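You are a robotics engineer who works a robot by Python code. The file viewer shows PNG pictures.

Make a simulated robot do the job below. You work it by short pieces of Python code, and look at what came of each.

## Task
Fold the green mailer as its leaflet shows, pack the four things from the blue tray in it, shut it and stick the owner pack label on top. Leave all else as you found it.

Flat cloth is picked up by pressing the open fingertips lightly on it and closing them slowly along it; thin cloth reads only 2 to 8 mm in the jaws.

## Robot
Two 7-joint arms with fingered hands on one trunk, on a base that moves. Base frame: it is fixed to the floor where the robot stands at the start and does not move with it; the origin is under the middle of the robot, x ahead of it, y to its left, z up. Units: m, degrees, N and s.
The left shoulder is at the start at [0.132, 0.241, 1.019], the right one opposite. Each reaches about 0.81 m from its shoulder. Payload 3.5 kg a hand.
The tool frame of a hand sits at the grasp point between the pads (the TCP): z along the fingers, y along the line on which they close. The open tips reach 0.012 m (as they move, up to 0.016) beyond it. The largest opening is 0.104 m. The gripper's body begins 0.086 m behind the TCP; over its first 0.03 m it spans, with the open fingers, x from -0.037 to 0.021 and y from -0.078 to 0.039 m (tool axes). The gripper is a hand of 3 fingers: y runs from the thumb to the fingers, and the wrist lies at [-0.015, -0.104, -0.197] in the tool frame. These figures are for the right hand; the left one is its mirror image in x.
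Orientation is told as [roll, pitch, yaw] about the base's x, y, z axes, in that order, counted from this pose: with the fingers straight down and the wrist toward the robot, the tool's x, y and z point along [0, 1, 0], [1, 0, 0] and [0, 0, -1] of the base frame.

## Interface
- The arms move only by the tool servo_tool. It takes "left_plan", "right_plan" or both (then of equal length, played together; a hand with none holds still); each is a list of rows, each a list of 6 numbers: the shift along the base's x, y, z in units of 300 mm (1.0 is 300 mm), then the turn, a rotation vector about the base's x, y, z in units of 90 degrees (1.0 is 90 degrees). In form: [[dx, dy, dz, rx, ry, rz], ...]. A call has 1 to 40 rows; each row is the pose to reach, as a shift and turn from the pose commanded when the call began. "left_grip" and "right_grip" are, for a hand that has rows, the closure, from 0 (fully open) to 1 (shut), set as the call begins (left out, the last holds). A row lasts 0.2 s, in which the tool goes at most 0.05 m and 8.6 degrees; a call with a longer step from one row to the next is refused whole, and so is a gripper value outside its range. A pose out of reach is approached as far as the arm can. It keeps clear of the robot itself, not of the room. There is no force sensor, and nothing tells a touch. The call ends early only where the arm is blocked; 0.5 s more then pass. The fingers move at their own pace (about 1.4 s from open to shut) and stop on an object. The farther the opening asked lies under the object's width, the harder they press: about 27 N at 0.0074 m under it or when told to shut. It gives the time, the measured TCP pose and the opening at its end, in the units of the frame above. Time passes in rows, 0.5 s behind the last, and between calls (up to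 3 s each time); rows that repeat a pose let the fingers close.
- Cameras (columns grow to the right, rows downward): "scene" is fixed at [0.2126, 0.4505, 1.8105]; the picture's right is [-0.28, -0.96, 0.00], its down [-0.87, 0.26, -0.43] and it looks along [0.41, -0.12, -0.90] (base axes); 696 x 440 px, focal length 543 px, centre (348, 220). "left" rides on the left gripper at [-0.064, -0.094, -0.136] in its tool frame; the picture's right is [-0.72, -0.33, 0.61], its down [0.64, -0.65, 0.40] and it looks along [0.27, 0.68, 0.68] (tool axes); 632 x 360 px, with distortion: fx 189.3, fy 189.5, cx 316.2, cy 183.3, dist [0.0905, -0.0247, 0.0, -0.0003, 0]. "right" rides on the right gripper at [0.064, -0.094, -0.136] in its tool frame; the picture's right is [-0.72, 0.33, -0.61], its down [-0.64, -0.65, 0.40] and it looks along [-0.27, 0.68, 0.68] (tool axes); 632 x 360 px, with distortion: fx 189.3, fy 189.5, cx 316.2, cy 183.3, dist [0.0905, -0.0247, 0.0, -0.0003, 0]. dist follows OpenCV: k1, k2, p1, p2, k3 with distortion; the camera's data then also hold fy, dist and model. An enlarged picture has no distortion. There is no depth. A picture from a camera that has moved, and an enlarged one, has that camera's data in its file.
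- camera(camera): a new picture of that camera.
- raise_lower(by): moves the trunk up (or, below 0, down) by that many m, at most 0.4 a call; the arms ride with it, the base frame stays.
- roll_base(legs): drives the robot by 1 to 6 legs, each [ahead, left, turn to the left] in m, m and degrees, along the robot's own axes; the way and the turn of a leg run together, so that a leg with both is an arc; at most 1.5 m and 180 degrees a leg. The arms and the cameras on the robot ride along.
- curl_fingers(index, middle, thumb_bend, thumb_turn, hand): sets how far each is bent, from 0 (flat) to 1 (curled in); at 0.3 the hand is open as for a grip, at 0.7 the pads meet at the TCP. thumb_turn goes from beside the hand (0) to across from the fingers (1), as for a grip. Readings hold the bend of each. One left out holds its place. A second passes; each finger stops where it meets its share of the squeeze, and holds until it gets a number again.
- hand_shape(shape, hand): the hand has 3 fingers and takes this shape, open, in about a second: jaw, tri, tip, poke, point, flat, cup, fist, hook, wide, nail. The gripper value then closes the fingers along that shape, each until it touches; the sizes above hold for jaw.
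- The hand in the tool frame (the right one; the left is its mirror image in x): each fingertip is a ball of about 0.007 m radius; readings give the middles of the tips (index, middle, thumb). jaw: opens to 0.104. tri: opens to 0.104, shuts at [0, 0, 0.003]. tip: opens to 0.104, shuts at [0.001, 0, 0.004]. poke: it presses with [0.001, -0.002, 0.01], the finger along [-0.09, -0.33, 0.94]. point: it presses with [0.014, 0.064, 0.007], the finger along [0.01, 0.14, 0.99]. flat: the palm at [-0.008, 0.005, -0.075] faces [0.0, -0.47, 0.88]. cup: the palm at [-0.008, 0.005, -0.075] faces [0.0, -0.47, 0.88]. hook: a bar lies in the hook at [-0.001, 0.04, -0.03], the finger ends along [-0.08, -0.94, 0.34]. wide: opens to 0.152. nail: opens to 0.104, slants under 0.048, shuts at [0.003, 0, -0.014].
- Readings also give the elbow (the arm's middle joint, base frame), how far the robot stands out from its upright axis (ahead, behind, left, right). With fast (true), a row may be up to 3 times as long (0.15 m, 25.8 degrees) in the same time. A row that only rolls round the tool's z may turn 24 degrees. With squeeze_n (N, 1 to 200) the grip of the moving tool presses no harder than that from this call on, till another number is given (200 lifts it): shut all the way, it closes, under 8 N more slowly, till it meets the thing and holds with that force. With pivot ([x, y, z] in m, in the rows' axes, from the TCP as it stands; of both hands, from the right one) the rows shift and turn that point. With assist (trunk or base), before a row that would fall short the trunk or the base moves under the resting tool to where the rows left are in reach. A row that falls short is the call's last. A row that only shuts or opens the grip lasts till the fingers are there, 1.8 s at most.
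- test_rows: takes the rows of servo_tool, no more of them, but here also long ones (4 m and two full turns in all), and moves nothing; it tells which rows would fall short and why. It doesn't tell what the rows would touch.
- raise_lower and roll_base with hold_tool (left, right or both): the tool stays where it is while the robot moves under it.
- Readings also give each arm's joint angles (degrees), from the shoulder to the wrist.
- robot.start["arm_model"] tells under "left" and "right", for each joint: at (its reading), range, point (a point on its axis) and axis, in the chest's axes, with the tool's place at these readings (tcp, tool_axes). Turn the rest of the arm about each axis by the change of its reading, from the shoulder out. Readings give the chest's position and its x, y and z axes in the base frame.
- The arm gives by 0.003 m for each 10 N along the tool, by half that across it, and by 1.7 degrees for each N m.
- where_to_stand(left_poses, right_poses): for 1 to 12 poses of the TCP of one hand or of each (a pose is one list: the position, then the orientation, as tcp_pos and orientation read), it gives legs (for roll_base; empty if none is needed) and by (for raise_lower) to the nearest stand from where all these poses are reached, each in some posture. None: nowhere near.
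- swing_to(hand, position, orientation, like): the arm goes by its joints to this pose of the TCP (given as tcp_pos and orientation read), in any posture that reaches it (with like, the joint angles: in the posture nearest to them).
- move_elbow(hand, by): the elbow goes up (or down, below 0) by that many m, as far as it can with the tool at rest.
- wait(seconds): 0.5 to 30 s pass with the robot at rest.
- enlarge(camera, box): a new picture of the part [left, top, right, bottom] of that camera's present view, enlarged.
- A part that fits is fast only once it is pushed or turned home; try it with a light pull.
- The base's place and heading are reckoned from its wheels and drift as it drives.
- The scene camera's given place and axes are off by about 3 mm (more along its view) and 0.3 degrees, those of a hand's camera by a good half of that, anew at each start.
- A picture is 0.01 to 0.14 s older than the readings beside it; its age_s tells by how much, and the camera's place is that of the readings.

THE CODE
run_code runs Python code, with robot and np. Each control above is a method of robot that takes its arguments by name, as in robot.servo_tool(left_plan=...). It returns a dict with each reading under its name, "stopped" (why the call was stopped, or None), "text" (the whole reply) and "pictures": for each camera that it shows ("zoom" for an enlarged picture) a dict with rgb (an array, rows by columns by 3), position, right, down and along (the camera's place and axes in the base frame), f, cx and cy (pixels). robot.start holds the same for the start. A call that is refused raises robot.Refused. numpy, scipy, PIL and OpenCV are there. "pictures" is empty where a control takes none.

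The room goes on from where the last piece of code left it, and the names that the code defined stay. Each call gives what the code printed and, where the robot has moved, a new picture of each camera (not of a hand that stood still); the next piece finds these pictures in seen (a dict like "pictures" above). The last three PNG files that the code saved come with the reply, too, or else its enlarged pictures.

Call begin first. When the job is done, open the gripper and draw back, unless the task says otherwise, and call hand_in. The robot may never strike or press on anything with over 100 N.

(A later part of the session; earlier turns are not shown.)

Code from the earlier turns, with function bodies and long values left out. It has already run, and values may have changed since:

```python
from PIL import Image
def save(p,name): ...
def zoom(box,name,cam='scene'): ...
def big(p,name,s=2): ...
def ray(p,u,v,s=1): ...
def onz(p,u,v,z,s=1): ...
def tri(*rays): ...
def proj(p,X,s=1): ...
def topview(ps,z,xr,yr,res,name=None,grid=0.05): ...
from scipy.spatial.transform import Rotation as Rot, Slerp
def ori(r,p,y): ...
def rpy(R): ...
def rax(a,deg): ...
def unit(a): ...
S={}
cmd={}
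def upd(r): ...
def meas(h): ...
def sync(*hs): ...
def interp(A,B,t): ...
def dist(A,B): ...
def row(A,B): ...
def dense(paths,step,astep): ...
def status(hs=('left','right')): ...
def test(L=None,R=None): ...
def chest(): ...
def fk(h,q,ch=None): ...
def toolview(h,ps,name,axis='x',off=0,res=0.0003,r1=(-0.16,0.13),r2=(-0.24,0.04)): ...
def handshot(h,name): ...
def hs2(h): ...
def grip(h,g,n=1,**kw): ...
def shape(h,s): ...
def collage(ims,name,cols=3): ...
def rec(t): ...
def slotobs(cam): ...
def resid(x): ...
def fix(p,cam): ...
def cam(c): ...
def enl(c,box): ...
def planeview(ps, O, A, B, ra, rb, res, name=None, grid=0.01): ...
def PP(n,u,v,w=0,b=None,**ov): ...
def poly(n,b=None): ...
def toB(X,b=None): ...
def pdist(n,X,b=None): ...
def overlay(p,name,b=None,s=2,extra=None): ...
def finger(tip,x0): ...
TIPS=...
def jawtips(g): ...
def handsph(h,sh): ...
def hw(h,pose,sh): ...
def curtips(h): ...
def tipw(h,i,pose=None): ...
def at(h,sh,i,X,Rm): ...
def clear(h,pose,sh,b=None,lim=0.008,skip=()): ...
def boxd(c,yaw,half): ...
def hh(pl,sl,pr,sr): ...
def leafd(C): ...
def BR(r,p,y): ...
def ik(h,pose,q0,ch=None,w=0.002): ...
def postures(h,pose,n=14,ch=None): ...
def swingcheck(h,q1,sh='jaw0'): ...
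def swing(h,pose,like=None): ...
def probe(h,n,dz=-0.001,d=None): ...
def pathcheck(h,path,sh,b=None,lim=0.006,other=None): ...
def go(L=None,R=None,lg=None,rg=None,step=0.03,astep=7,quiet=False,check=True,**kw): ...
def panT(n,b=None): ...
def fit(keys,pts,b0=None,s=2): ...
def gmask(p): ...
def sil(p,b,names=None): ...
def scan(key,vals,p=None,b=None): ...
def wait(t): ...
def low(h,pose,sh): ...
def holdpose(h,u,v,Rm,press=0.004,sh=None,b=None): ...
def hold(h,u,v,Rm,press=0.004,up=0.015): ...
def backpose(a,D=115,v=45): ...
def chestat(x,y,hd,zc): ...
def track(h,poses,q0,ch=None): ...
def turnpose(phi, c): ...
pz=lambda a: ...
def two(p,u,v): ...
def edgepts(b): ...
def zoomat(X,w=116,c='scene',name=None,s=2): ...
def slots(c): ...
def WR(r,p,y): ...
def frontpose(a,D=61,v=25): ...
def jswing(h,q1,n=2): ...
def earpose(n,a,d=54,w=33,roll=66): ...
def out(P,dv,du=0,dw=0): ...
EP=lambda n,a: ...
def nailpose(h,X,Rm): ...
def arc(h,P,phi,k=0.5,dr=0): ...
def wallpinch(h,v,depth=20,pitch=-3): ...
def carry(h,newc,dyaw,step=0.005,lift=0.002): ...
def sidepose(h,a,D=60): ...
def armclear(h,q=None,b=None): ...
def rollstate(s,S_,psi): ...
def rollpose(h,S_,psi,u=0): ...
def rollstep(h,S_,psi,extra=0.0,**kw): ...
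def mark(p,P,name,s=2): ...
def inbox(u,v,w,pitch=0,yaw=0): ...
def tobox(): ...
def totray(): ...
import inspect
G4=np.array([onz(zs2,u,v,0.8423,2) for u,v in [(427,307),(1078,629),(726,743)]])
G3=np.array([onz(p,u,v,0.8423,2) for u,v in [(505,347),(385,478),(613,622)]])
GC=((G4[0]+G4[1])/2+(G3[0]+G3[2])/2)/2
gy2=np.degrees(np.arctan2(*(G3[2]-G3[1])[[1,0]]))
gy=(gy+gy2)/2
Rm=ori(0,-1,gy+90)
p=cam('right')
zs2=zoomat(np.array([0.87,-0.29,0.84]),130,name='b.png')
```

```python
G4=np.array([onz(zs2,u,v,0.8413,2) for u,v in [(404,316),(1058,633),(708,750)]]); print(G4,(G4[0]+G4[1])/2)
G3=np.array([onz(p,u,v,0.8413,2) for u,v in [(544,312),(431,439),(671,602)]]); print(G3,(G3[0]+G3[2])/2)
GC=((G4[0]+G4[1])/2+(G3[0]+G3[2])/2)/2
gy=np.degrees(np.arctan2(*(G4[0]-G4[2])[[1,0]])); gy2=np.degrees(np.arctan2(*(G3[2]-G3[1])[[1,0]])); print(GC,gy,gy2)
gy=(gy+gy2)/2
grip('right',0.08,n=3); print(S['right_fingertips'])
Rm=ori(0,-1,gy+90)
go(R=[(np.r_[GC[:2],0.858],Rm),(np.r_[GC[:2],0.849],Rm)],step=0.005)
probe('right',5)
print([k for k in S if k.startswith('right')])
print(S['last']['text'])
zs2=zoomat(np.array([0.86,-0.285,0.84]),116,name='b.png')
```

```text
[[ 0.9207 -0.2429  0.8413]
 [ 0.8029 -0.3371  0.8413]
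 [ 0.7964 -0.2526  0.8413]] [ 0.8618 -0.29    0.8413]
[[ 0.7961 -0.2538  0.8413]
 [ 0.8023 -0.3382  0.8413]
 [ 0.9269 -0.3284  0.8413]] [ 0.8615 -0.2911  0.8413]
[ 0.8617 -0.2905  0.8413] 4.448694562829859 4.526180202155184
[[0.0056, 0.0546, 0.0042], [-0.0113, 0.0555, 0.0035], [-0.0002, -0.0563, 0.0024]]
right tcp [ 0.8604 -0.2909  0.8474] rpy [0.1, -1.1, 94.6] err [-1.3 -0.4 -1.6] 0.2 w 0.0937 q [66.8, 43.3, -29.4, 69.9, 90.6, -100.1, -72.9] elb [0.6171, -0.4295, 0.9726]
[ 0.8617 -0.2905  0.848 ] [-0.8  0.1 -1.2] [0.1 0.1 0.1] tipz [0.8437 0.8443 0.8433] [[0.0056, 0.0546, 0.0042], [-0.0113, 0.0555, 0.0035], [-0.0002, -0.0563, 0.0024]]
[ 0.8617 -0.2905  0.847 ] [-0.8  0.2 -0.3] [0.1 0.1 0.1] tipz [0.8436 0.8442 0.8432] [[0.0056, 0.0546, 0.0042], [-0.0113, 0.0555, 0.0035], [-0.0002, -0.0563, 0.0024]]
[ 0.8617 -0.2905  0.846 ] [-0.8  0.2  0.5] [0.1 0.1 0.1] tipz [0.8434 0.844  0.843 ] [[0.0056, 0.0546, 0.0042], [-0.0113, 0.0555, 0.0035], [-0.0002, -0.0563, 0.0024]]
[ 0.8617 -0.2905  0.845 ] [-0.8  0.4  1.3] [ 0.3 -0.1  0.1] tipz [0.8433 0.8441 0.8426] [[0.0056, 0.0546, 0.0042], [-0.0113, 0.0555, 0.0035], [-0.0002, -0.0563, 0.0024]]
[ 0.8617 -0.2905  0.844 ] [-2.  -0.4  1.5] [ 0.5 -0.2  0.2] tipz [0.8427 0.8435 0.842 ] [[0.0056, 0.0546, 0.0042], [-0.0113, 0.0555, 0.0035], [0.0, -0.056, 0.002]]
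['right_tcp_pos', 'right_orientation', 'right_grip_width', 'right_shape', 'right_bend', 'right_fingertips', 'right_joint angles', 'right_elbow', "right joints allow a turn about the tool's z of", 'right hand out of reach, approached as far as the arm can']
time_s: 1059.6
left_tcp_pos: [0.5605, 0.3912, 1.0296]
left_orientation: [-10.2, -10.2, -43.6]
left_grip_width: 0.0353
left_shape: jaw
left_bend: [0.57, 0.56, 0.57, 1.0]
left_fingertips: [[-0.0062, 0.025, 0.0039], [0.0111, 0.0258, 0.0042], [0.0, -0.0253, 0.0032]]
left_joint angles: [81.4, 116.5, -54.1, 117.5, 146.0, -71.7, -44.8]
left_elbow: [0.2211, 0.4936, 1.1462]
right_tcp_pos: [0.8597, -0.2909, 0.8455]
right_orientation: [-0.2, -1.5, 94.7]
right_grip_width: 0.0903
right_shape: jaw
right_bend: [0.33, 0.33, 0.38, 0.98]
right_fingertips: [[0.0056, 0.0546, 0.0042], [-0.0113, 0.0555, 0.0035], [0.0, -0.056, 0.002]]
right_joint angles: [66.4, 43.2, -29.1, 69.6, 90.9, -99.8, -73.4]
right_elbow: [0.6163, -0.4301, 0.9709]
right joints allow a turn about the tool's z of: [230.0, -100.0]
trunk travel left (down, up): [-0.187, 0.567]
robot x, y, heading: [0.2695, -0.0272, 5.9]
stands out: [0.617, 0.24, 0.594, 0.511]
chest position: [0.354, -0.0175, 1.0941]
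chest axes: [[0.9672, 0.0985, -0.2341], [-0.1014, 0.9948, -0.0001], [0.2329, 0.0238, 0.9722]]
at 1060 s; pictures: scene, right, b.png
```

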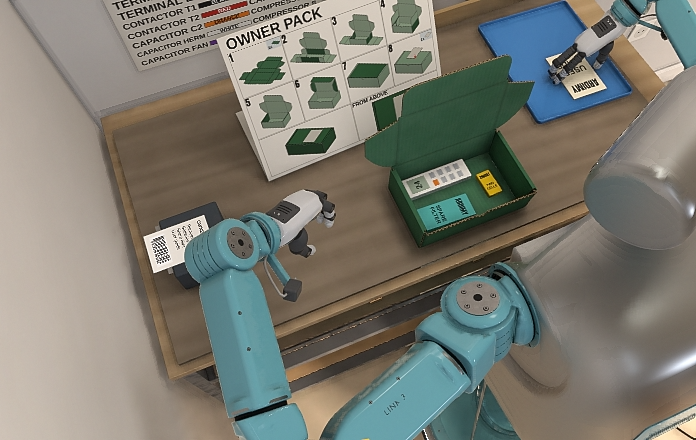

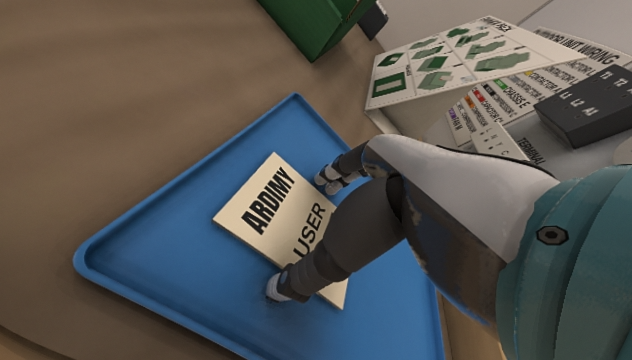

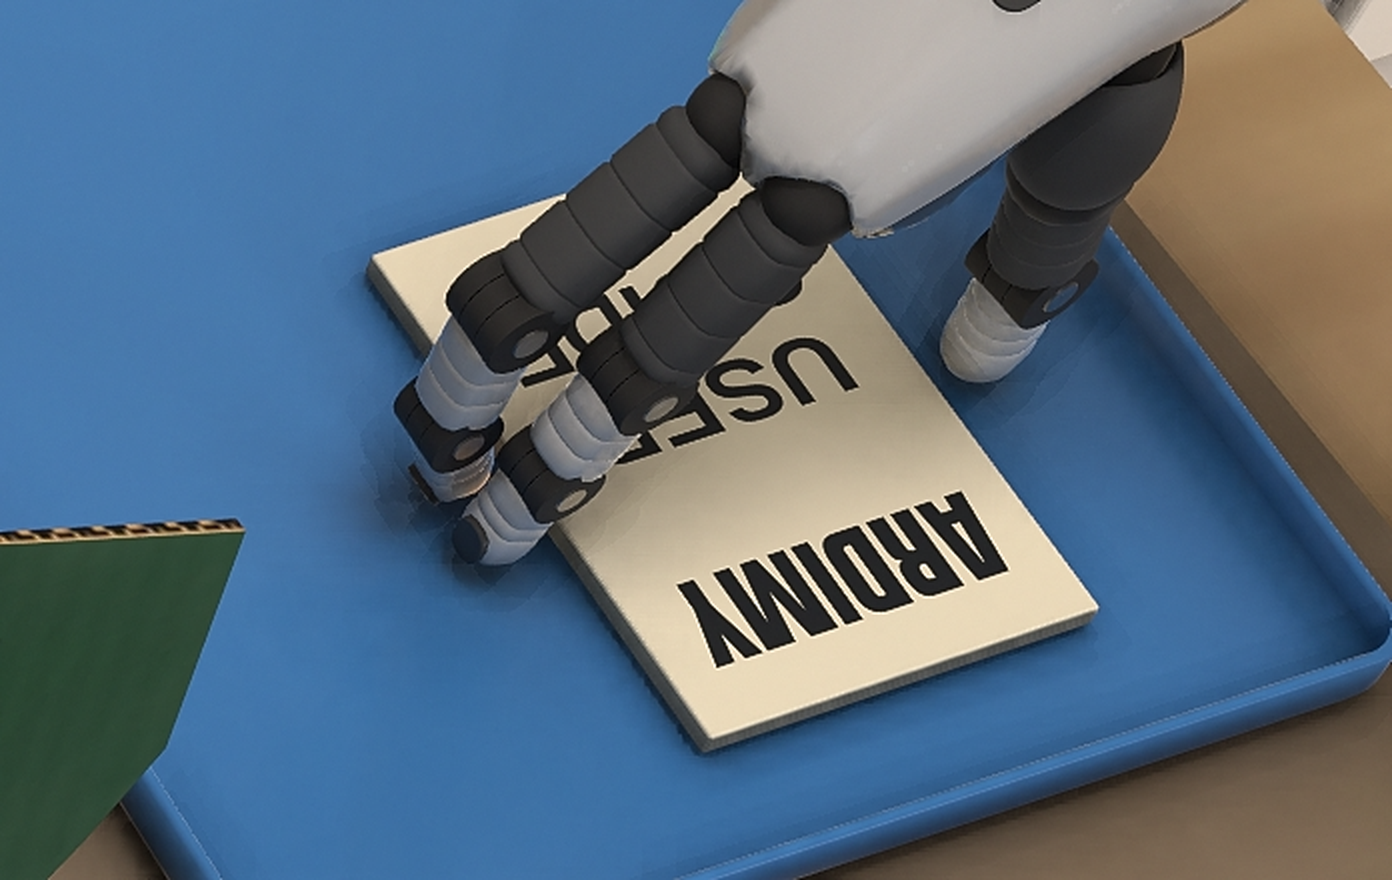

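```python
def rep(h='right'): print(S[h+'_grip_width'],S[h+'_bend'],S[h+'_fingertips'],np.round([tipw(h,i)[2] for i in range(3)],4),np.round((meas(h)[0]-cmd[h][0])*1000,1))
for g in (0.13,0.17,0.21):
    grip('right',g,n=3,squeeze_n=6); rep()
z=zoomat(np.array([0.86,-0.285,0.84]),116,name='a.png')
for k in range(3):
    go(R=(cmd['right'][0]+[0,0,0.003],cmd['right'][1]),step=0.0015,quiet=True); rep()
zs2=zoomat(np.array([0.86,-0.285,0.84]),116,name='b.png')
```

```text
0.0924 [0.36, 0.34, 0.34, 0.98] [[0.0059, 0.052, 0.0041], [-0.0115, 0.0533, 0.004], [-0.0002, -0.053, 0.0034]] [0.8427 0.8429 0.8416] [-2.  -0.2  1.9]
0.0876 [0.4, 0.36, 0.35, 0.98] [[0.0061, 0.0466, 0.0038], [-0.0108, 0.0512, 0.0039], [-0.0001, -0.0515, 0.0035]] [0.8434 0.8435 0.8424] [-1.7  0.3  2.6]
0.0845 [0.4, 0.37, 0.36, 0.98] [[0.006, 0.0449, 0.0039], [-0.0114, 0.0501, 0.0032], [-0.0001, -0.0515, 0.0035]] [0.8431 0.8439 0.8424] [-1.7  0.1  2.5]
0.0845 [0.4, 0.38, 0.37, 0.98] [[0.0058, 0.0458, 0.0054], [-0.0108, 0.0474, 0.0037], [-0.0005, -0.05, 0.0035]] [0.8425 0.8442 0.8427] [-1.6  0.1  0.1]
0.0846 [0.4, 0.39, 0.37, 0.99] [[0.0058, 0.0458, 0.0054], [-0.0105, 0.0469, 0.0044], [0.0001, -0.0479, 0.0035]] [0.8438 0.8448 0.8439] [-1.6  0.  -1.7]
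0.0804 [0.42, 0.4, 0.39, 0.99] [[0.0055, 0.0417, 0.0046], [-0.011, 0.0457, 0.0036], [-0.0004, -0.0441, 0.0042]] [0.8482 0.8493 0.847 ] [-2.1  0.  -1. ]
at 1065 s; pictures: scene, right, a.png, b.png
```

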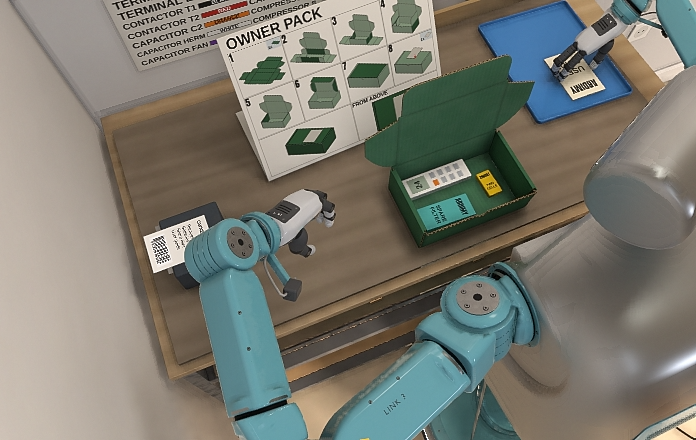

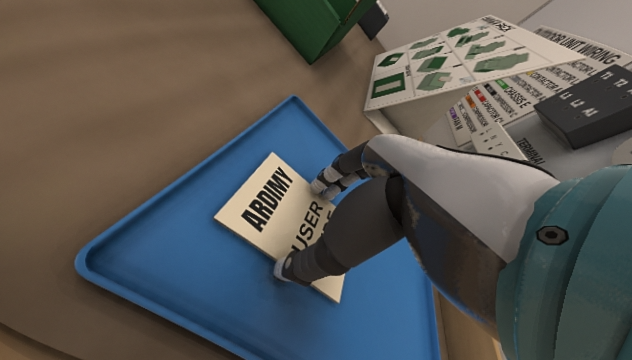

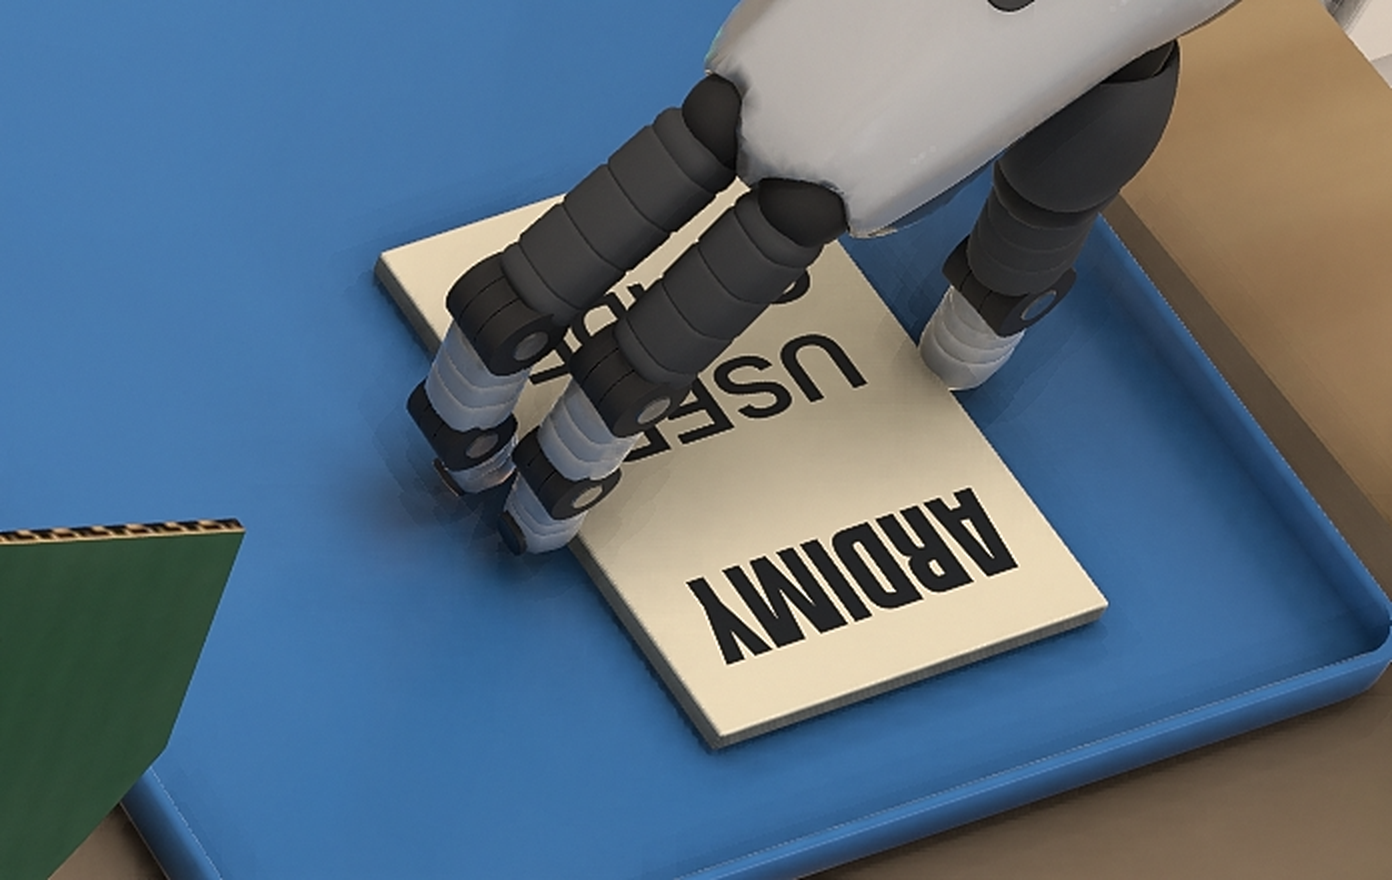

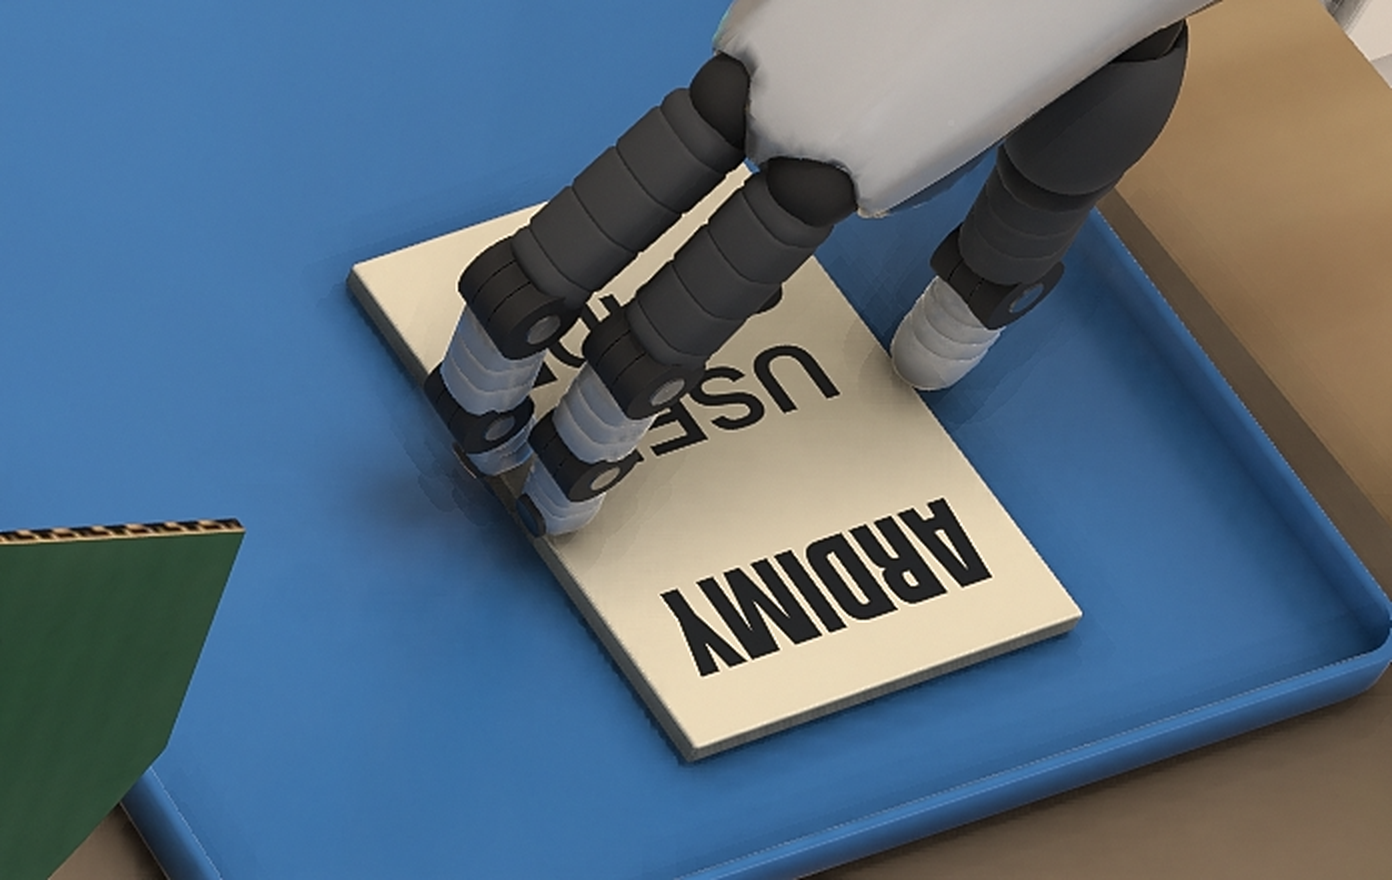

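```python
go(R=(cmd['right'][0]+[0,0,0.06],cmd['right'][1]),step=0.01,quiet=True)
import types
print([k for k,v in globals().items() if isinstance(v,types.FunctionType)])
print(TIPS)
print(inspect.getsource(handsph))
print([ (j['at'],j['range']) for j in robot.start['arm_model']['right']['joints']] if 'joints' in robot.start['arm_model']['right'] else robot.start['arm_model']['right'])
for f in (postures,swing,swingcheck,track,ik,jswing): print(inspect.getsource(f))
```

```text
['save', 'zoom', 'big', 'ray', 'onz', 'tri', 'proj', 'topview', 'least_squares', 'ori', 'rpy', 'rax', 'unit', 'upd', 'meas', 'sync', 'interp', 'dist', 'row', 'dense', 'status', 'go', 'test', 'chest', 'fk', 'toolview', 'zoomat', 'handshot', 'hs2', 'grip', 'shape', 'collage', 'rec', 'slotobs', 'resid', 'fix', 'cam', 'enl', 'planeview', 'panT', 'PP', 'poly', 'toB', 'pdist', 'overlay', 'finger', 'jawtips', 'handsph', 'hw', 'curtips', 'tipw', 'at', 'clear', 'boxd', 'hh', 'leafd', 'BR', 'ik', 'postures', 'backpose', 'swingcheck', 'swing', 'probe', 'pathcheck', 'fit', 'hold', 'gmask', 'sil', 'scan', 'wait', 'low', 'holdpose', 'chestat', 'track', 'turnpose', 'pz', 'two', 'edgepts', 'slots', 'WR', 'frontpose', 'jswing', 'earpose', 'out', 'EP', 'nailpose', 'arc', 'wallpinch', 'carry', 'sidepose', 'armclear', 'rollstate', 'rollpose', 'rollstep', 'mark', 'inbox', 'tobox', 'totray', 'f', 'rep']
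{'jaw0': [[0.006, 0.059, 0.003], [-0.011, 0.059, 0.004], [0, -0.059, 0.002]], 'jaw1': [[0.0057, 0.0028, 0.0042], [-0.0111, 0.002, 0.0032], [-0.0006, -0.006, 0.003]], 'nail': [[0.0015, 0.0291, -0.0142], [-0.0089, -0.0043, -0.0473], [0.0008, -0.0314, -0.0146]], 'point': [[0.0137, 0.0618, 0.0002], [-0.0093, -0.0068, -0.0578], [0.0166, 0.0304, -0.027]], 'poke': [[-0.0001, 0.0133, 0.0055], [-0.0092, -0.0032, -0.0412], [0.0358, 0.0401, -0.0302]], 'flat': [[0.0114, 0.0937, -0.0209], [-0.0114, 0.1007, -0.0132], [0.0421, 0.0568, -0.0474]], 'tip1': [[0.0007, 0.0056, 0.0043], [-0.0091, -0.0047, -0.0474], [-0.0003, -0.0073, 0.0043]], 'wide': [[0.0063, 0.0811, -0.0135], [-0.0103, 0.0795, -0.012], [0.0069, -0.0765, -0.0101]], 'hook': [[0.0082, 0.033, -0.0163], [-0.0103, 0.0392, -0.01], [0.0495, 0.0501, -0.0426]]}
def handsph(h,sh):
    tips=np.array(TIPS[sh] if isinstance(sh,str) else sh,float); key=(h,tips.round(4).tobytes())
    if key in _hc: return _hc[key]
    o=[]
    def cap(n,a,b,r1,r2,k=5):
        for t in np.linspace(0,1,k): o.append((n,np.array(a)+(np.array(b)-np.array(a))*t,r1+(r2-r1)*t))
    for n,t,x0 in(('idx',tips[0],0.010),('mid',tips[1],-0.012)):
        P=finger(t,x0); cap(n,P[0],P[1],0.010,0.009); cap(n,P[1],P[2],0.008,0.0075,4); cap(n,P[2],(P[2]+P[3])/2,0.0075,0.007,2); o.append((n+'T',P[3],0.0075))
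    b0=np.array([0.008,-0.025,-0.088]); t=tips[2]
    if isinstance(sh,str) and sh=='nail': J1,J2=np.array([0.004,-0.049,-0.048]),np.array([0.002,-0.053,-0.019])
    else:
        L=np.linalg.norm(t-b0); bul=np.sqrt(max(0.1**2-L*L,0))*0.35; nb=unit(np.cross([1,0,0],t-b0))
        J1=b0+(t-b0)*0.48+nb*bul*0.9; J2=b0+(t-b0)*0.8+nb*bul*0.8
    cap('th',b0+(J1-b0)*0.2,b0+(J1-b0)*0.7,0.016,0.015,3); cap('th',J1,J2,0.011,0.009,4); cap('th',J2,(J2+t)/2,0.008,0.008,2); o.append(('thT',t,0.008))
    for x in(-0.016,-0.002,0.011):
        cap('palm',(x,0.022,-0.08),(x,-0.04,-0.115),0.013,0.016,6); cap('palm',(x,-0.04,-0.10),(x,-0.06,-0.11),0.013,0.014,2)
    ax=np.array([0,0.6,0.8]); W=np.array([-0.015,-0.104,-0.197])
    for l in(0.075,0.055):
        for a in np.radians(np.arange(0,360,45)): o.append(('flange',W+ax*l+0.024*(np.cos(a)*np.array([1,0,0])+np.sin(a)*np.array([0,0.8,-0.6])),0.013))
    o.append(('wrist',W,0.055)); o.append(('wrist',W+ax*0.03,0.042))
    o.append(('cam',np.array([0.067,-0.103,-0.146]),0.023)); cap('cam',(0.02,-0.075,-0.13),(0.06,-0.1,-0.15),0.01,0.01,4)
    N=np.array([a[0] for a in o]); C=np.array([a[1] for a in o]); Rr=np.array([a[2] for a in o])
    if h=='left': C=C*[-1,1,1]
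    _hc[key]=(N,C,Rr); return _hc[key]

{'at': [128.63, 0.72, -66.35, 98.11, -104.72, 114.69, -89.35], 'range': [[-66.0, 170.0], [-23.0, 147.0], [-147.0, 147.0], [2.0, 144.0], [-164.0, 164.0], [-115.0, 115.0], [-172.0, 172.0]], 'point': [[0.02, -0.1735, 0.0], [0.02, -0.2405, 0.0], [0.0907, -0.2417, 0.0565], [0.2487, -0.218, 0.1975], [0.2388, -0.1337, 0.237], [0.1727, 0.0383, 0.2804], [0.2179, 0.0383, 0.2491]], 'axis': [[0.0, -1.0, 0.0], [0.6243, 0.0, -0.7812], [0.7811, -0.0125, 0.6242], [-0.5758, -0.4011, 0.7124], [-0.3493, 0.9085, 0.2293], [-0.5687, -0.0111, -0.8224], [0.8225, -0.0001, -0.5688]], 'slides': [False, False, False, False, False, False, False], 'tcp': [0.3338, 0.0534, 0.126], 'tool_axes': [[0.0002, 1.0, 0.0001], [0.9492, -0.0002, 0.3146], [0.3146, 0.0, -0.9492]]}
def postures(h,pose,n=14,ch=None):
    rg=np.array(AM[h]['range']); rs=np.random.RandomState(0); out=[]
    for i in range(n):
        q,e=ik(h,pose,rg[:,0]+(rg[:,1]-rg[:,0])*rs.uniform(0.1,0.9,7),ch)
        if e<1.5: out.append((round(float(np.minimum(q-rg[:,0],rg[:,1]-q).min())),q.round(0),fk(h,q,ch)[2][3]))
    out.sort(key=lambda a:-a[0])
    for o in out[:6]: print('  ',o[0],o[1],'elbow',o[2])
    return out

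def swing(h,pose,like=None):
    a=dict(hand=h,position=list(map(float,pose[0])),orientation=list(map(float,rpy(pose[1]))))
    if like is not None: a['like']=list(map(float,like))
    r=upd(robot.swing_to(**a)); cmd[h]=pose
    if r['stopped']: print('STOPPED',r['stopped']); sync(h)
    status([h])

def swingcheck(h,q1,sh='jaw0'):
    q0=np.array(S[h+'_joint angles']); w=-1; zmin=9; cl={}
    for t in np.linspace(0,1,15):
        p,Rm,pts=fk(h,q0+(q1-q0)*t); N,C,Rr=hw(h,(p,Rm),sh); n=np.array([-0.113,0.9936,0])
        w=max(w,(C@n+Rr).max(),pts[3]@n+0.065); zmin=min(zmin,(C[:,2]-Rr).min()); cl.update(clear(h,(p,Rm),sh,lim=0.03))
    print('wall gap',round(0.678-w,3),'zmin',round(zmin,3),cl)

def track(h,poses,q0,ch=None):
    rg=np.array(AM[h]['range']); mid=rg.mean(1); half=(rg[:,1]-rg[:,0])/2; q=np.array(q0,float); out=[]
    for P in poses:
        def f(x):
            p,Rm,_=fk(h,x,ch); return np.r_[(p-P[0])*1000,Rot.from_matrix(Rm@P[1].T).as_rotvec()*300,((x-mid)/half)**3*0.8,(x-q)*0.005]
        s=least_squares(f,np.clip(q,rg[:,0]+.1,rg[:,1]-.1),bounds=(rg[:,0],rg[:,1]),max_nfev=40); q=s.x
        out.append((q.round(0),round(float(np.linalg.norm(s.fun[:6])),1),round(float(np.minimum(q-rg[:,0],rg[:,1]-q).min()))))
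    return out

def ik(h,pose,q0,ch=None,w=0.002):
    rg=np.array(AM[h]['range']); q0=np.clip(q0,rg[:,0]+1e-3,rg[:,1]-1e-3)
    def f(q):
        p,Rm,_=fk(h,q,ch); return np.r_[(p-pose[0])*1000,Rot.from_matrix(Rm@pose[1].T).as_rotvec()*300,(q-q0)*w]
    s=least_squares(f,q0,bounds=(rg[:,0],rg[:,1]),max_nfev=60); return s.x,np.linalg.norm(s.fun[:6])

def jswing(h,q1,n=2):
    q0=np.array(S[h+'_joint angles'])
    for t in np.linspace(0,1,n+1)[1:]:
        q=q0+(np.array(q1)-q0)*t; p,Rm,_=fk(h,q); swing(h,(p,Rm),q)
at 1067 s; pictures: scene, right
```

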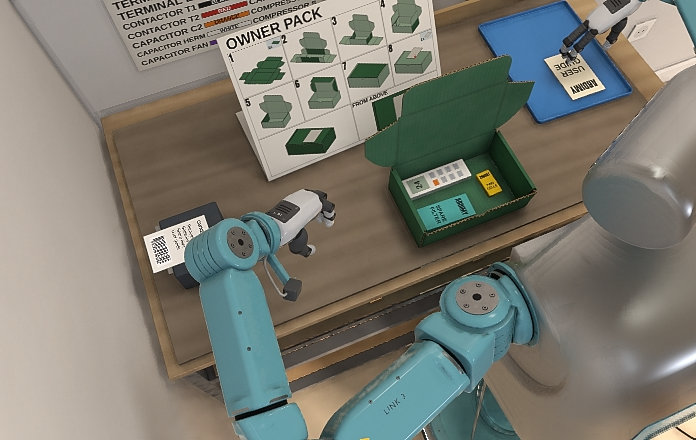

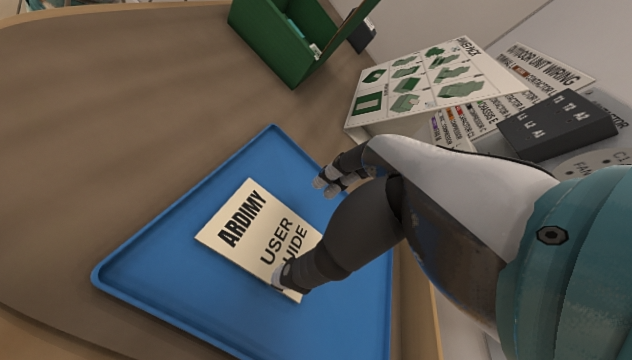

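```python
ps=cam('scene'); o=np.array(ps['position'])
X=np.array([0.80,-0.20,1.03]); d=unit(X-o); print(d)
# want tool x along +-d
for sgn in (1,-1):
    x=d*sgn
    for a in range(-60,61,30):
        z0=unit(np.array([0,0,-1.])-x*(x@np.array([0,0,-1.]))); z=rax(x,a)@z0 if False else Rot.from_rotvec(x*np.radians(a)).apply(z0)
        Rm=np.c_[x,np.cross(z,x),z]
        print(sgn,a,np.round(rpy(Rm)),track('right',[(X,Rm)],S['right_joint angles']))
```

```text
[ 0.5001 -0.5519 -0.6673]
1 -60 [-61. -40. -89.] [(array([ 131.,   14., -132.,  101.,  154., -115., -172.]), 268.5, 0)]
1 -30 [ -46.  -22. -117.] [(array([ 130.,   26., -122.,   88.,  154., -115., -172.]), 185.8, 0)]
1 0 [ -42.    0. -138.] [(array([ 125.,   37., -106.,   79.,  148., -115., -172.]), 95.8, 0)]
1 30 [ -46.   22. -159.] [(array([ 110.,   46.,  -76.,   74.,  134., -115., -172.]), 8.1, 0)]
1 60 [-61.  40. 173.] [(array([  71.,   52.,  -23.,  100.,  115., -102., -157.]), 0.0, 13)]
-1 -60 [ 61. -40.  -7.] [(array([ 19.,  21.,  22., 135.,  69., -56.,  21.]), 0.0, 9)]
-1 -30 [ 46. -22.  21.] [(array([ 38.,  50.,   5., 117.,  95., -65.,  23.]), 0.0, 27)]
-1 0 [42.  0. 42.] [(array([ 73.,  51., -27.,  92., 110., -89.,  15.]), 0.0, 26)]
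-1 30 [46. 22. 63.] [(array([ 106.,   40.,  -72.,   62.,  127., -107.,    0.]), 0.0, 8)]
-1 60 [61. 40. 91.] [(array([ 128.,   17., -140.,   45.,  164., -115.,  -27.]), 29.5, 0)]
at 1067 s; pictures: none, as the robot has not moved
```

```python
Rm=ori(42,0,42); T=(X,Rm)
print(clear('right',T,'jaw0',lim=0.04))
go(R=[(cmd['right'][0]+[0,0,0.06],cmd['right'][1]),T],squeeze_n=200)
ims=[]
def prof(name=None):
    m=meas('right'); z=zoomat(m[0]-m[1][:,2]*0.02,116)
    im=planeview(z,m[0]+m[1][:,0]*0.003,-m[1][:,2],m[1][:,1],(-0.02,0.06),(-0.07,0.07),0.0002,name); return im
grip('right',0.2,n=3); ims.append(prof()); print(S['right_fingertips'])
grip('right',0.7,n=6); ims.append(prof()); print(S['right_fingertips'])
shape('right','nail'); grip('right',0.55,n=6); ims.append(prof()); print(S['right_fingertips'])
grip('right',0.85,n=6); ims.append(prof()); print(S['right_fingertips'])
W_=Image.new('RGB',(ims[0].width*2,ims[0].height*2))
for i,im in enumerate(ims): W_.paste(im,((i%2)*im.width,(i//2)*im.height))
W_.save('a.png')
```

```text
{}
right tcp [ 0.7989 -0.1997  1.0291] rpy [41.8, 0.2, 41.7] err [-1.1  0.3 -0.9] 0.4 w 0.0823 q [75.8, 55.2, -33.8, 92.8, 113.2, -84.7, 13.8] elb [0.5961, -0.476, 1.0237]
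[[0.005, 0.0473, 0.0051], [-0.0113, 0.0491, 0.0039], [0.0002, -0.0489, 0.0027]]
[[0.006, 0.0222, 0.0048], [-0.011, 0.0223, 0.0041], [0.0003, -0.0225, 0.0034]]
[[0.0003, 0.0302, -0.0126], [-0.0092, -0.0035, -0.0472], [0.0011, -0.0308, -0.0144]]
[[0.0036, 0.0145, -0.0122], [-0.0084, -0.0048, -0.0477], [0.0022, -0.0155, -0.0152]]
at 1079 s; pictures: scene, right, a.png
```

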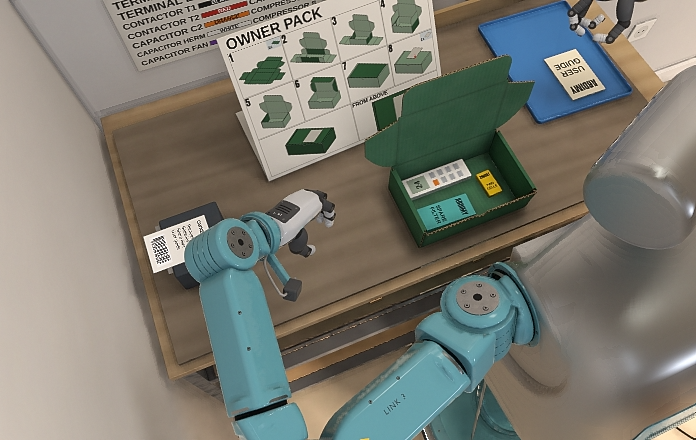

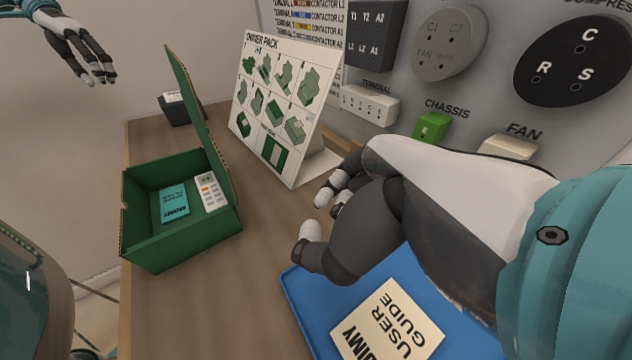

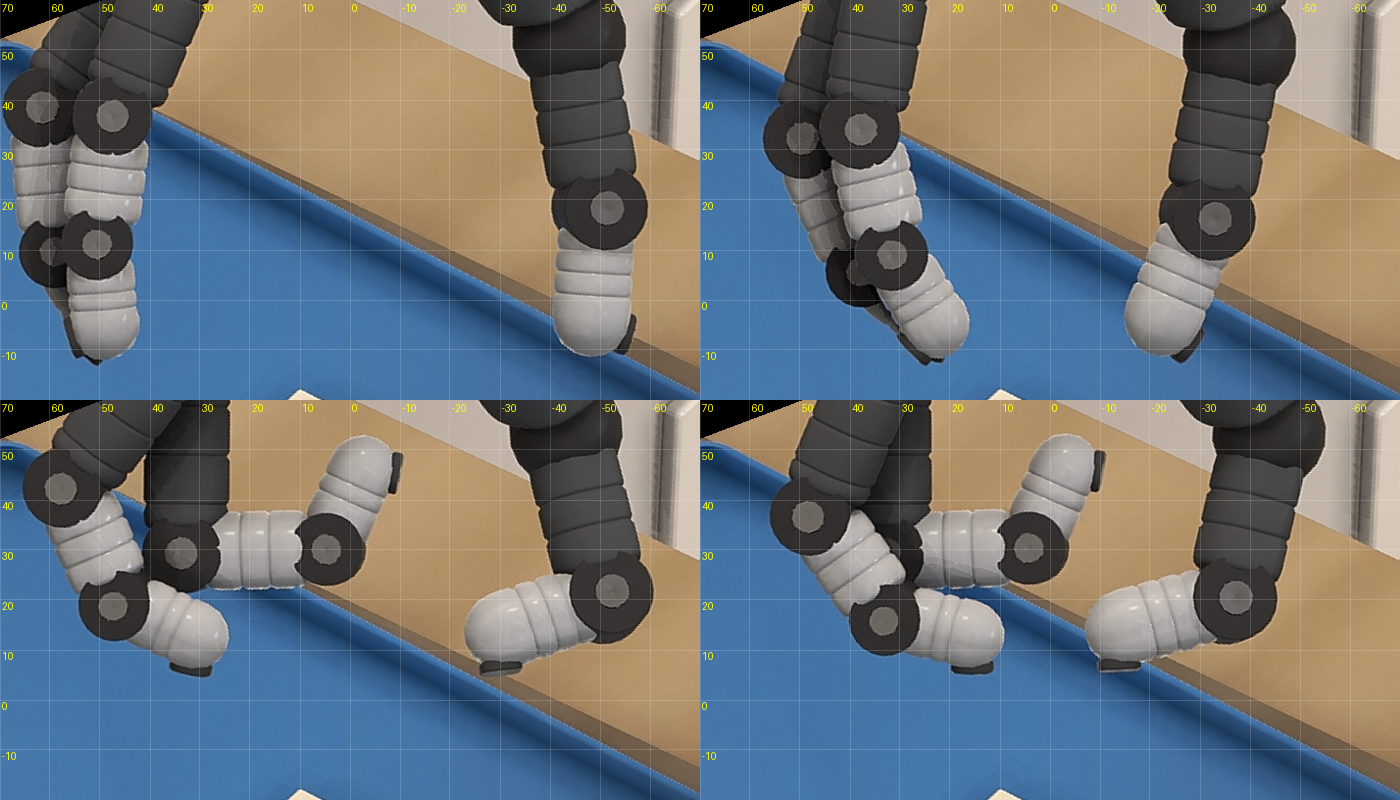

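```python
shape('right','jaw'); grip('right',0.05,n=3)
Rm=ori(0,-0.5,94.5)
go(R=[(np.array([0.84,-0.27,0.97]),ori(15,0,75)),(np.array([0.86,-0.287,0.90]),Rm)])
p=cam('right'); big(p,'a.png',2)
zs2=zoomat(np.array([0.86,-0.285,0.84]),116,name='b.png')
```

```text
right tcp [ 0.8592 -0.2865  0.8977] rpy [-0.4, -0.5, 94.4] err [-0.8  0.5 -2.3] 0.4 w 0.0971 q [75.7, 47.4, -38.2, 72.1, 98.3, -99.5, -67.8] elb [0.6204, -0.4421, 1.0083]
at 1083 s; pictures: scene, right, a.png, b.png
```

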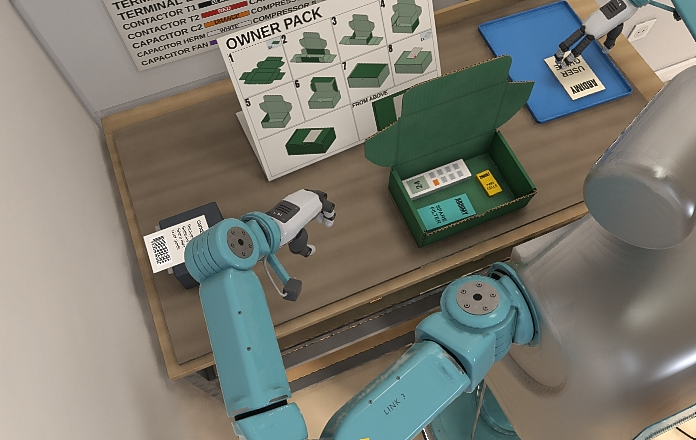

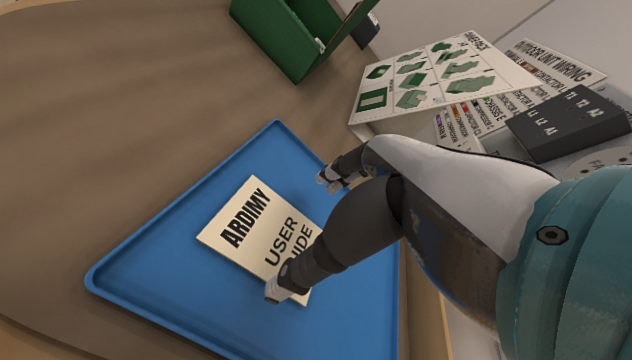

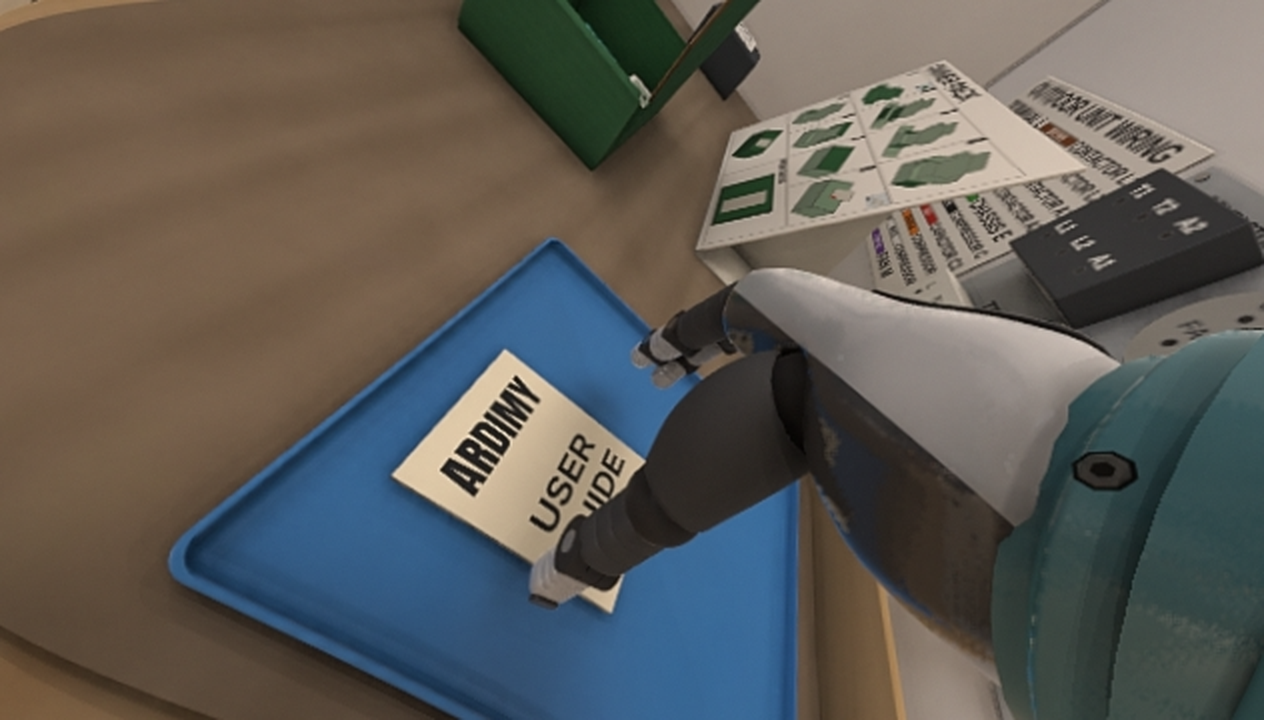

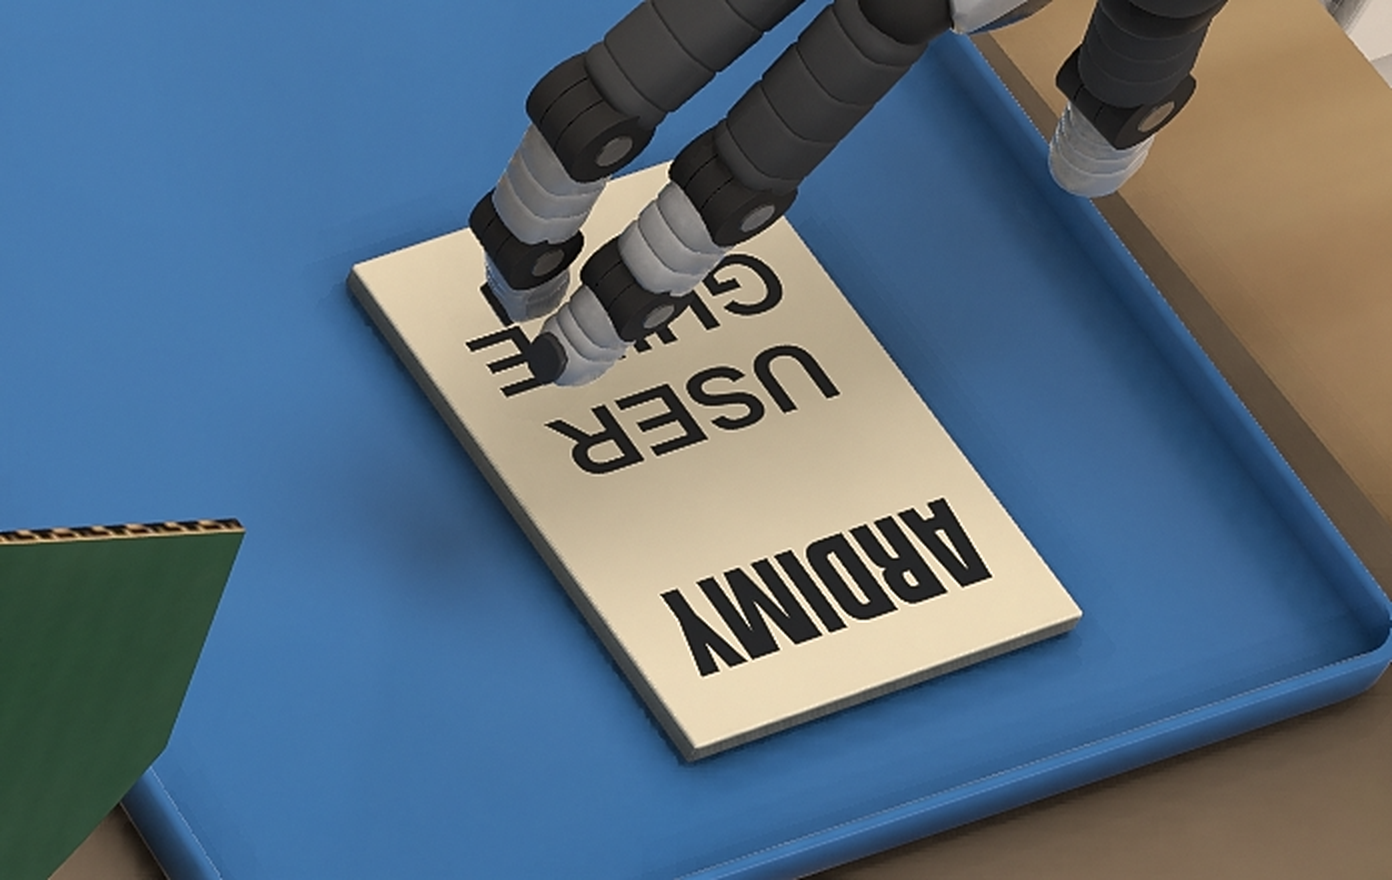

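```python
G4=np.array([onz(zs2,u,v,0.8415,2) for u,v in [(354,265),(1082,614),(694,749)]]); print(G4,(G4[0]+G4[1])/2)
G3=np.array([onz(p,u,v,0.8415,2) for u,v in [(506,351),(392,473),(611,611)]]); print(G3,(G3[0]+G3[2])/2)
GC=((G4[0]+G4[1])/2+(G3[0]+G3[2])/2)/2
gy=np.degrees(np.arctan2(*(G4[0]-G4[2])[[1,0]])); print(GC,gy)
Rm=ori(0,0,gy+90)
go(R=[(np.r_[GC[:2],0.86],Rm),(np.r_[GC[:2],0.8485],Rm)],step=0.006,quiet=True); rep()
grip('right',0.16,n=3,squeeze_n=12); rep()
go(R=(np.r_[GC[:2],0.8445],Rm),step=0.002,quiet=True); rep()
grip('right',0.34,n=6,squeeze_n=12); rep()
z=zoomat(np.array([0.86,-0.285,0.84]),116,name='a.png')
```

```text
[[ 0.9192 -0.2384  0.8415]
 [ 0.8021 -0.3332  0.8415]
 [ 0.7945 -0.2484  0.8415]] [ 0.8606 -0.2858  0.8415]
[[ 0.7956 -0.252   0.8415]
 [ 0.8011 -0.3348  0.8415]
 [ 0.9253 -0.3246  0.8415]] [ 0.8604 -0.2883  0.8415]
[ 0.8605 -0.287   0.8415] 4.609305428133744
0.097 [0.31, 0.32, 0.33, 0.97] [[0.0061, 0.0568, 0.0027], [-0.0122, 0.0565, 0.0043], [-0.0007, -0.0566, 0.0013]] [0.8448 0.8432 0.8458] [-0.3  0.5 -1.2]
0.089 [0.37, 0.36, 0.37, 0.98] [[0.0059, 0.0493, 0.0052], [-0.0104, 0.051, 0.0039], [0.0004, -0.0457, 0.0035]] [0.8425 0.8439 0.8438] [-0.6  0.2 -1. ]
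0.0856 [0.37, 0.37, 0.38, 0.98] [[0.0057, 0.0508, 0.0049], [-0.0113, 0.0503, 0.0039], [0.0005, -0.0473, 0.0034]] [0.8423 0.8434 0.8434] [-2.   0.4  2.5]
0.0812 [0.38, 0.37, 0.4, 0.98] [[0.0056, 0.0478, 0.0033], [-0.0113, 0.0503, 0.0039], [0.0013, -0.0475, 0.0038]] [0.8442 0.8437 0.8429] [-1.6  0.7  2.6]
at 1089 s; pictures: scene, right, a.png
```

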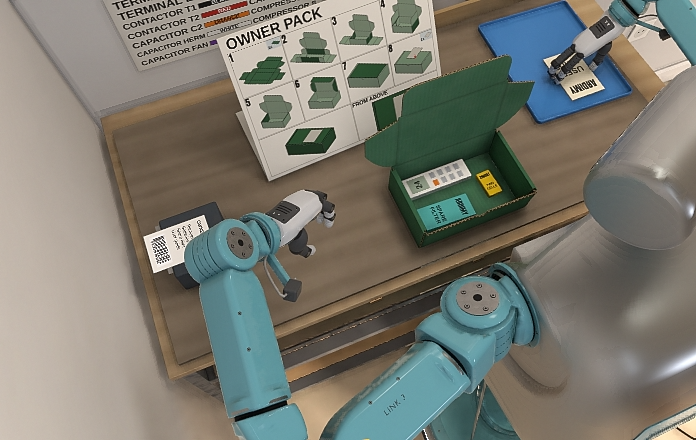

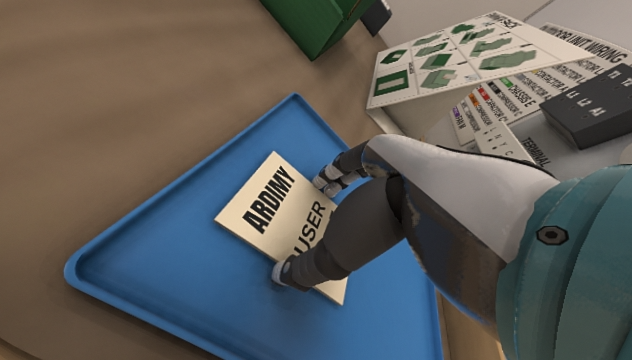

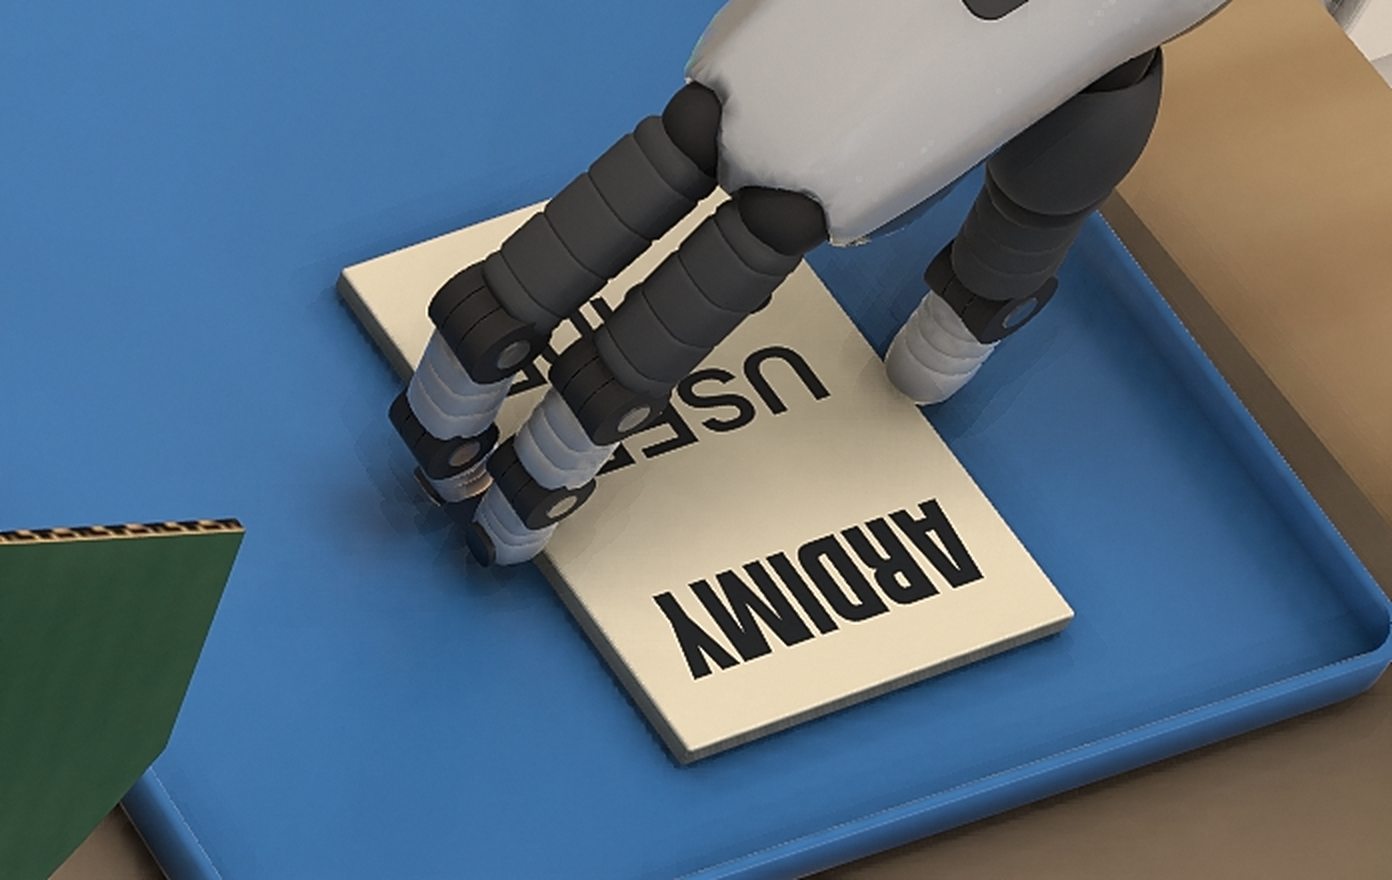

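```python
go(R=(cmd['right'][0]+[0,0,0.018],cmd['right'][1]),step=0.006,quiet=True,check=False); rep()
z=zoomat(np.array([0.86,-0.285,0.84]),116,name='a.png')
wait(2); rep()
z=zoomat(np.array([0.86,-0.285,0.84]),116,name='b.png')
```

```text
0.0705 [0.43, 0.43, 0.43, 0.99] [[0.0053, 0.042, 0.0045], [-0.011, 0.043, 0.0041], [-0.0006, -0.0414, 0.0033]] [0.8561 0.8565 0.8571] [-0.7 -0.7 -2. ]
0.0703 [0.44, 0.43, 0.43, 0.99] [[0.0058, 0.0413, 0.0043], [-0.0112, 0.0423, 0.004], [-0.0011, -0.0416, 0.0031]] [0.8563 0.8566 0.8573] [-0.6 -0.6 -2. ]
at 1092 s; pictures: scene, right, a.png, b.png
```

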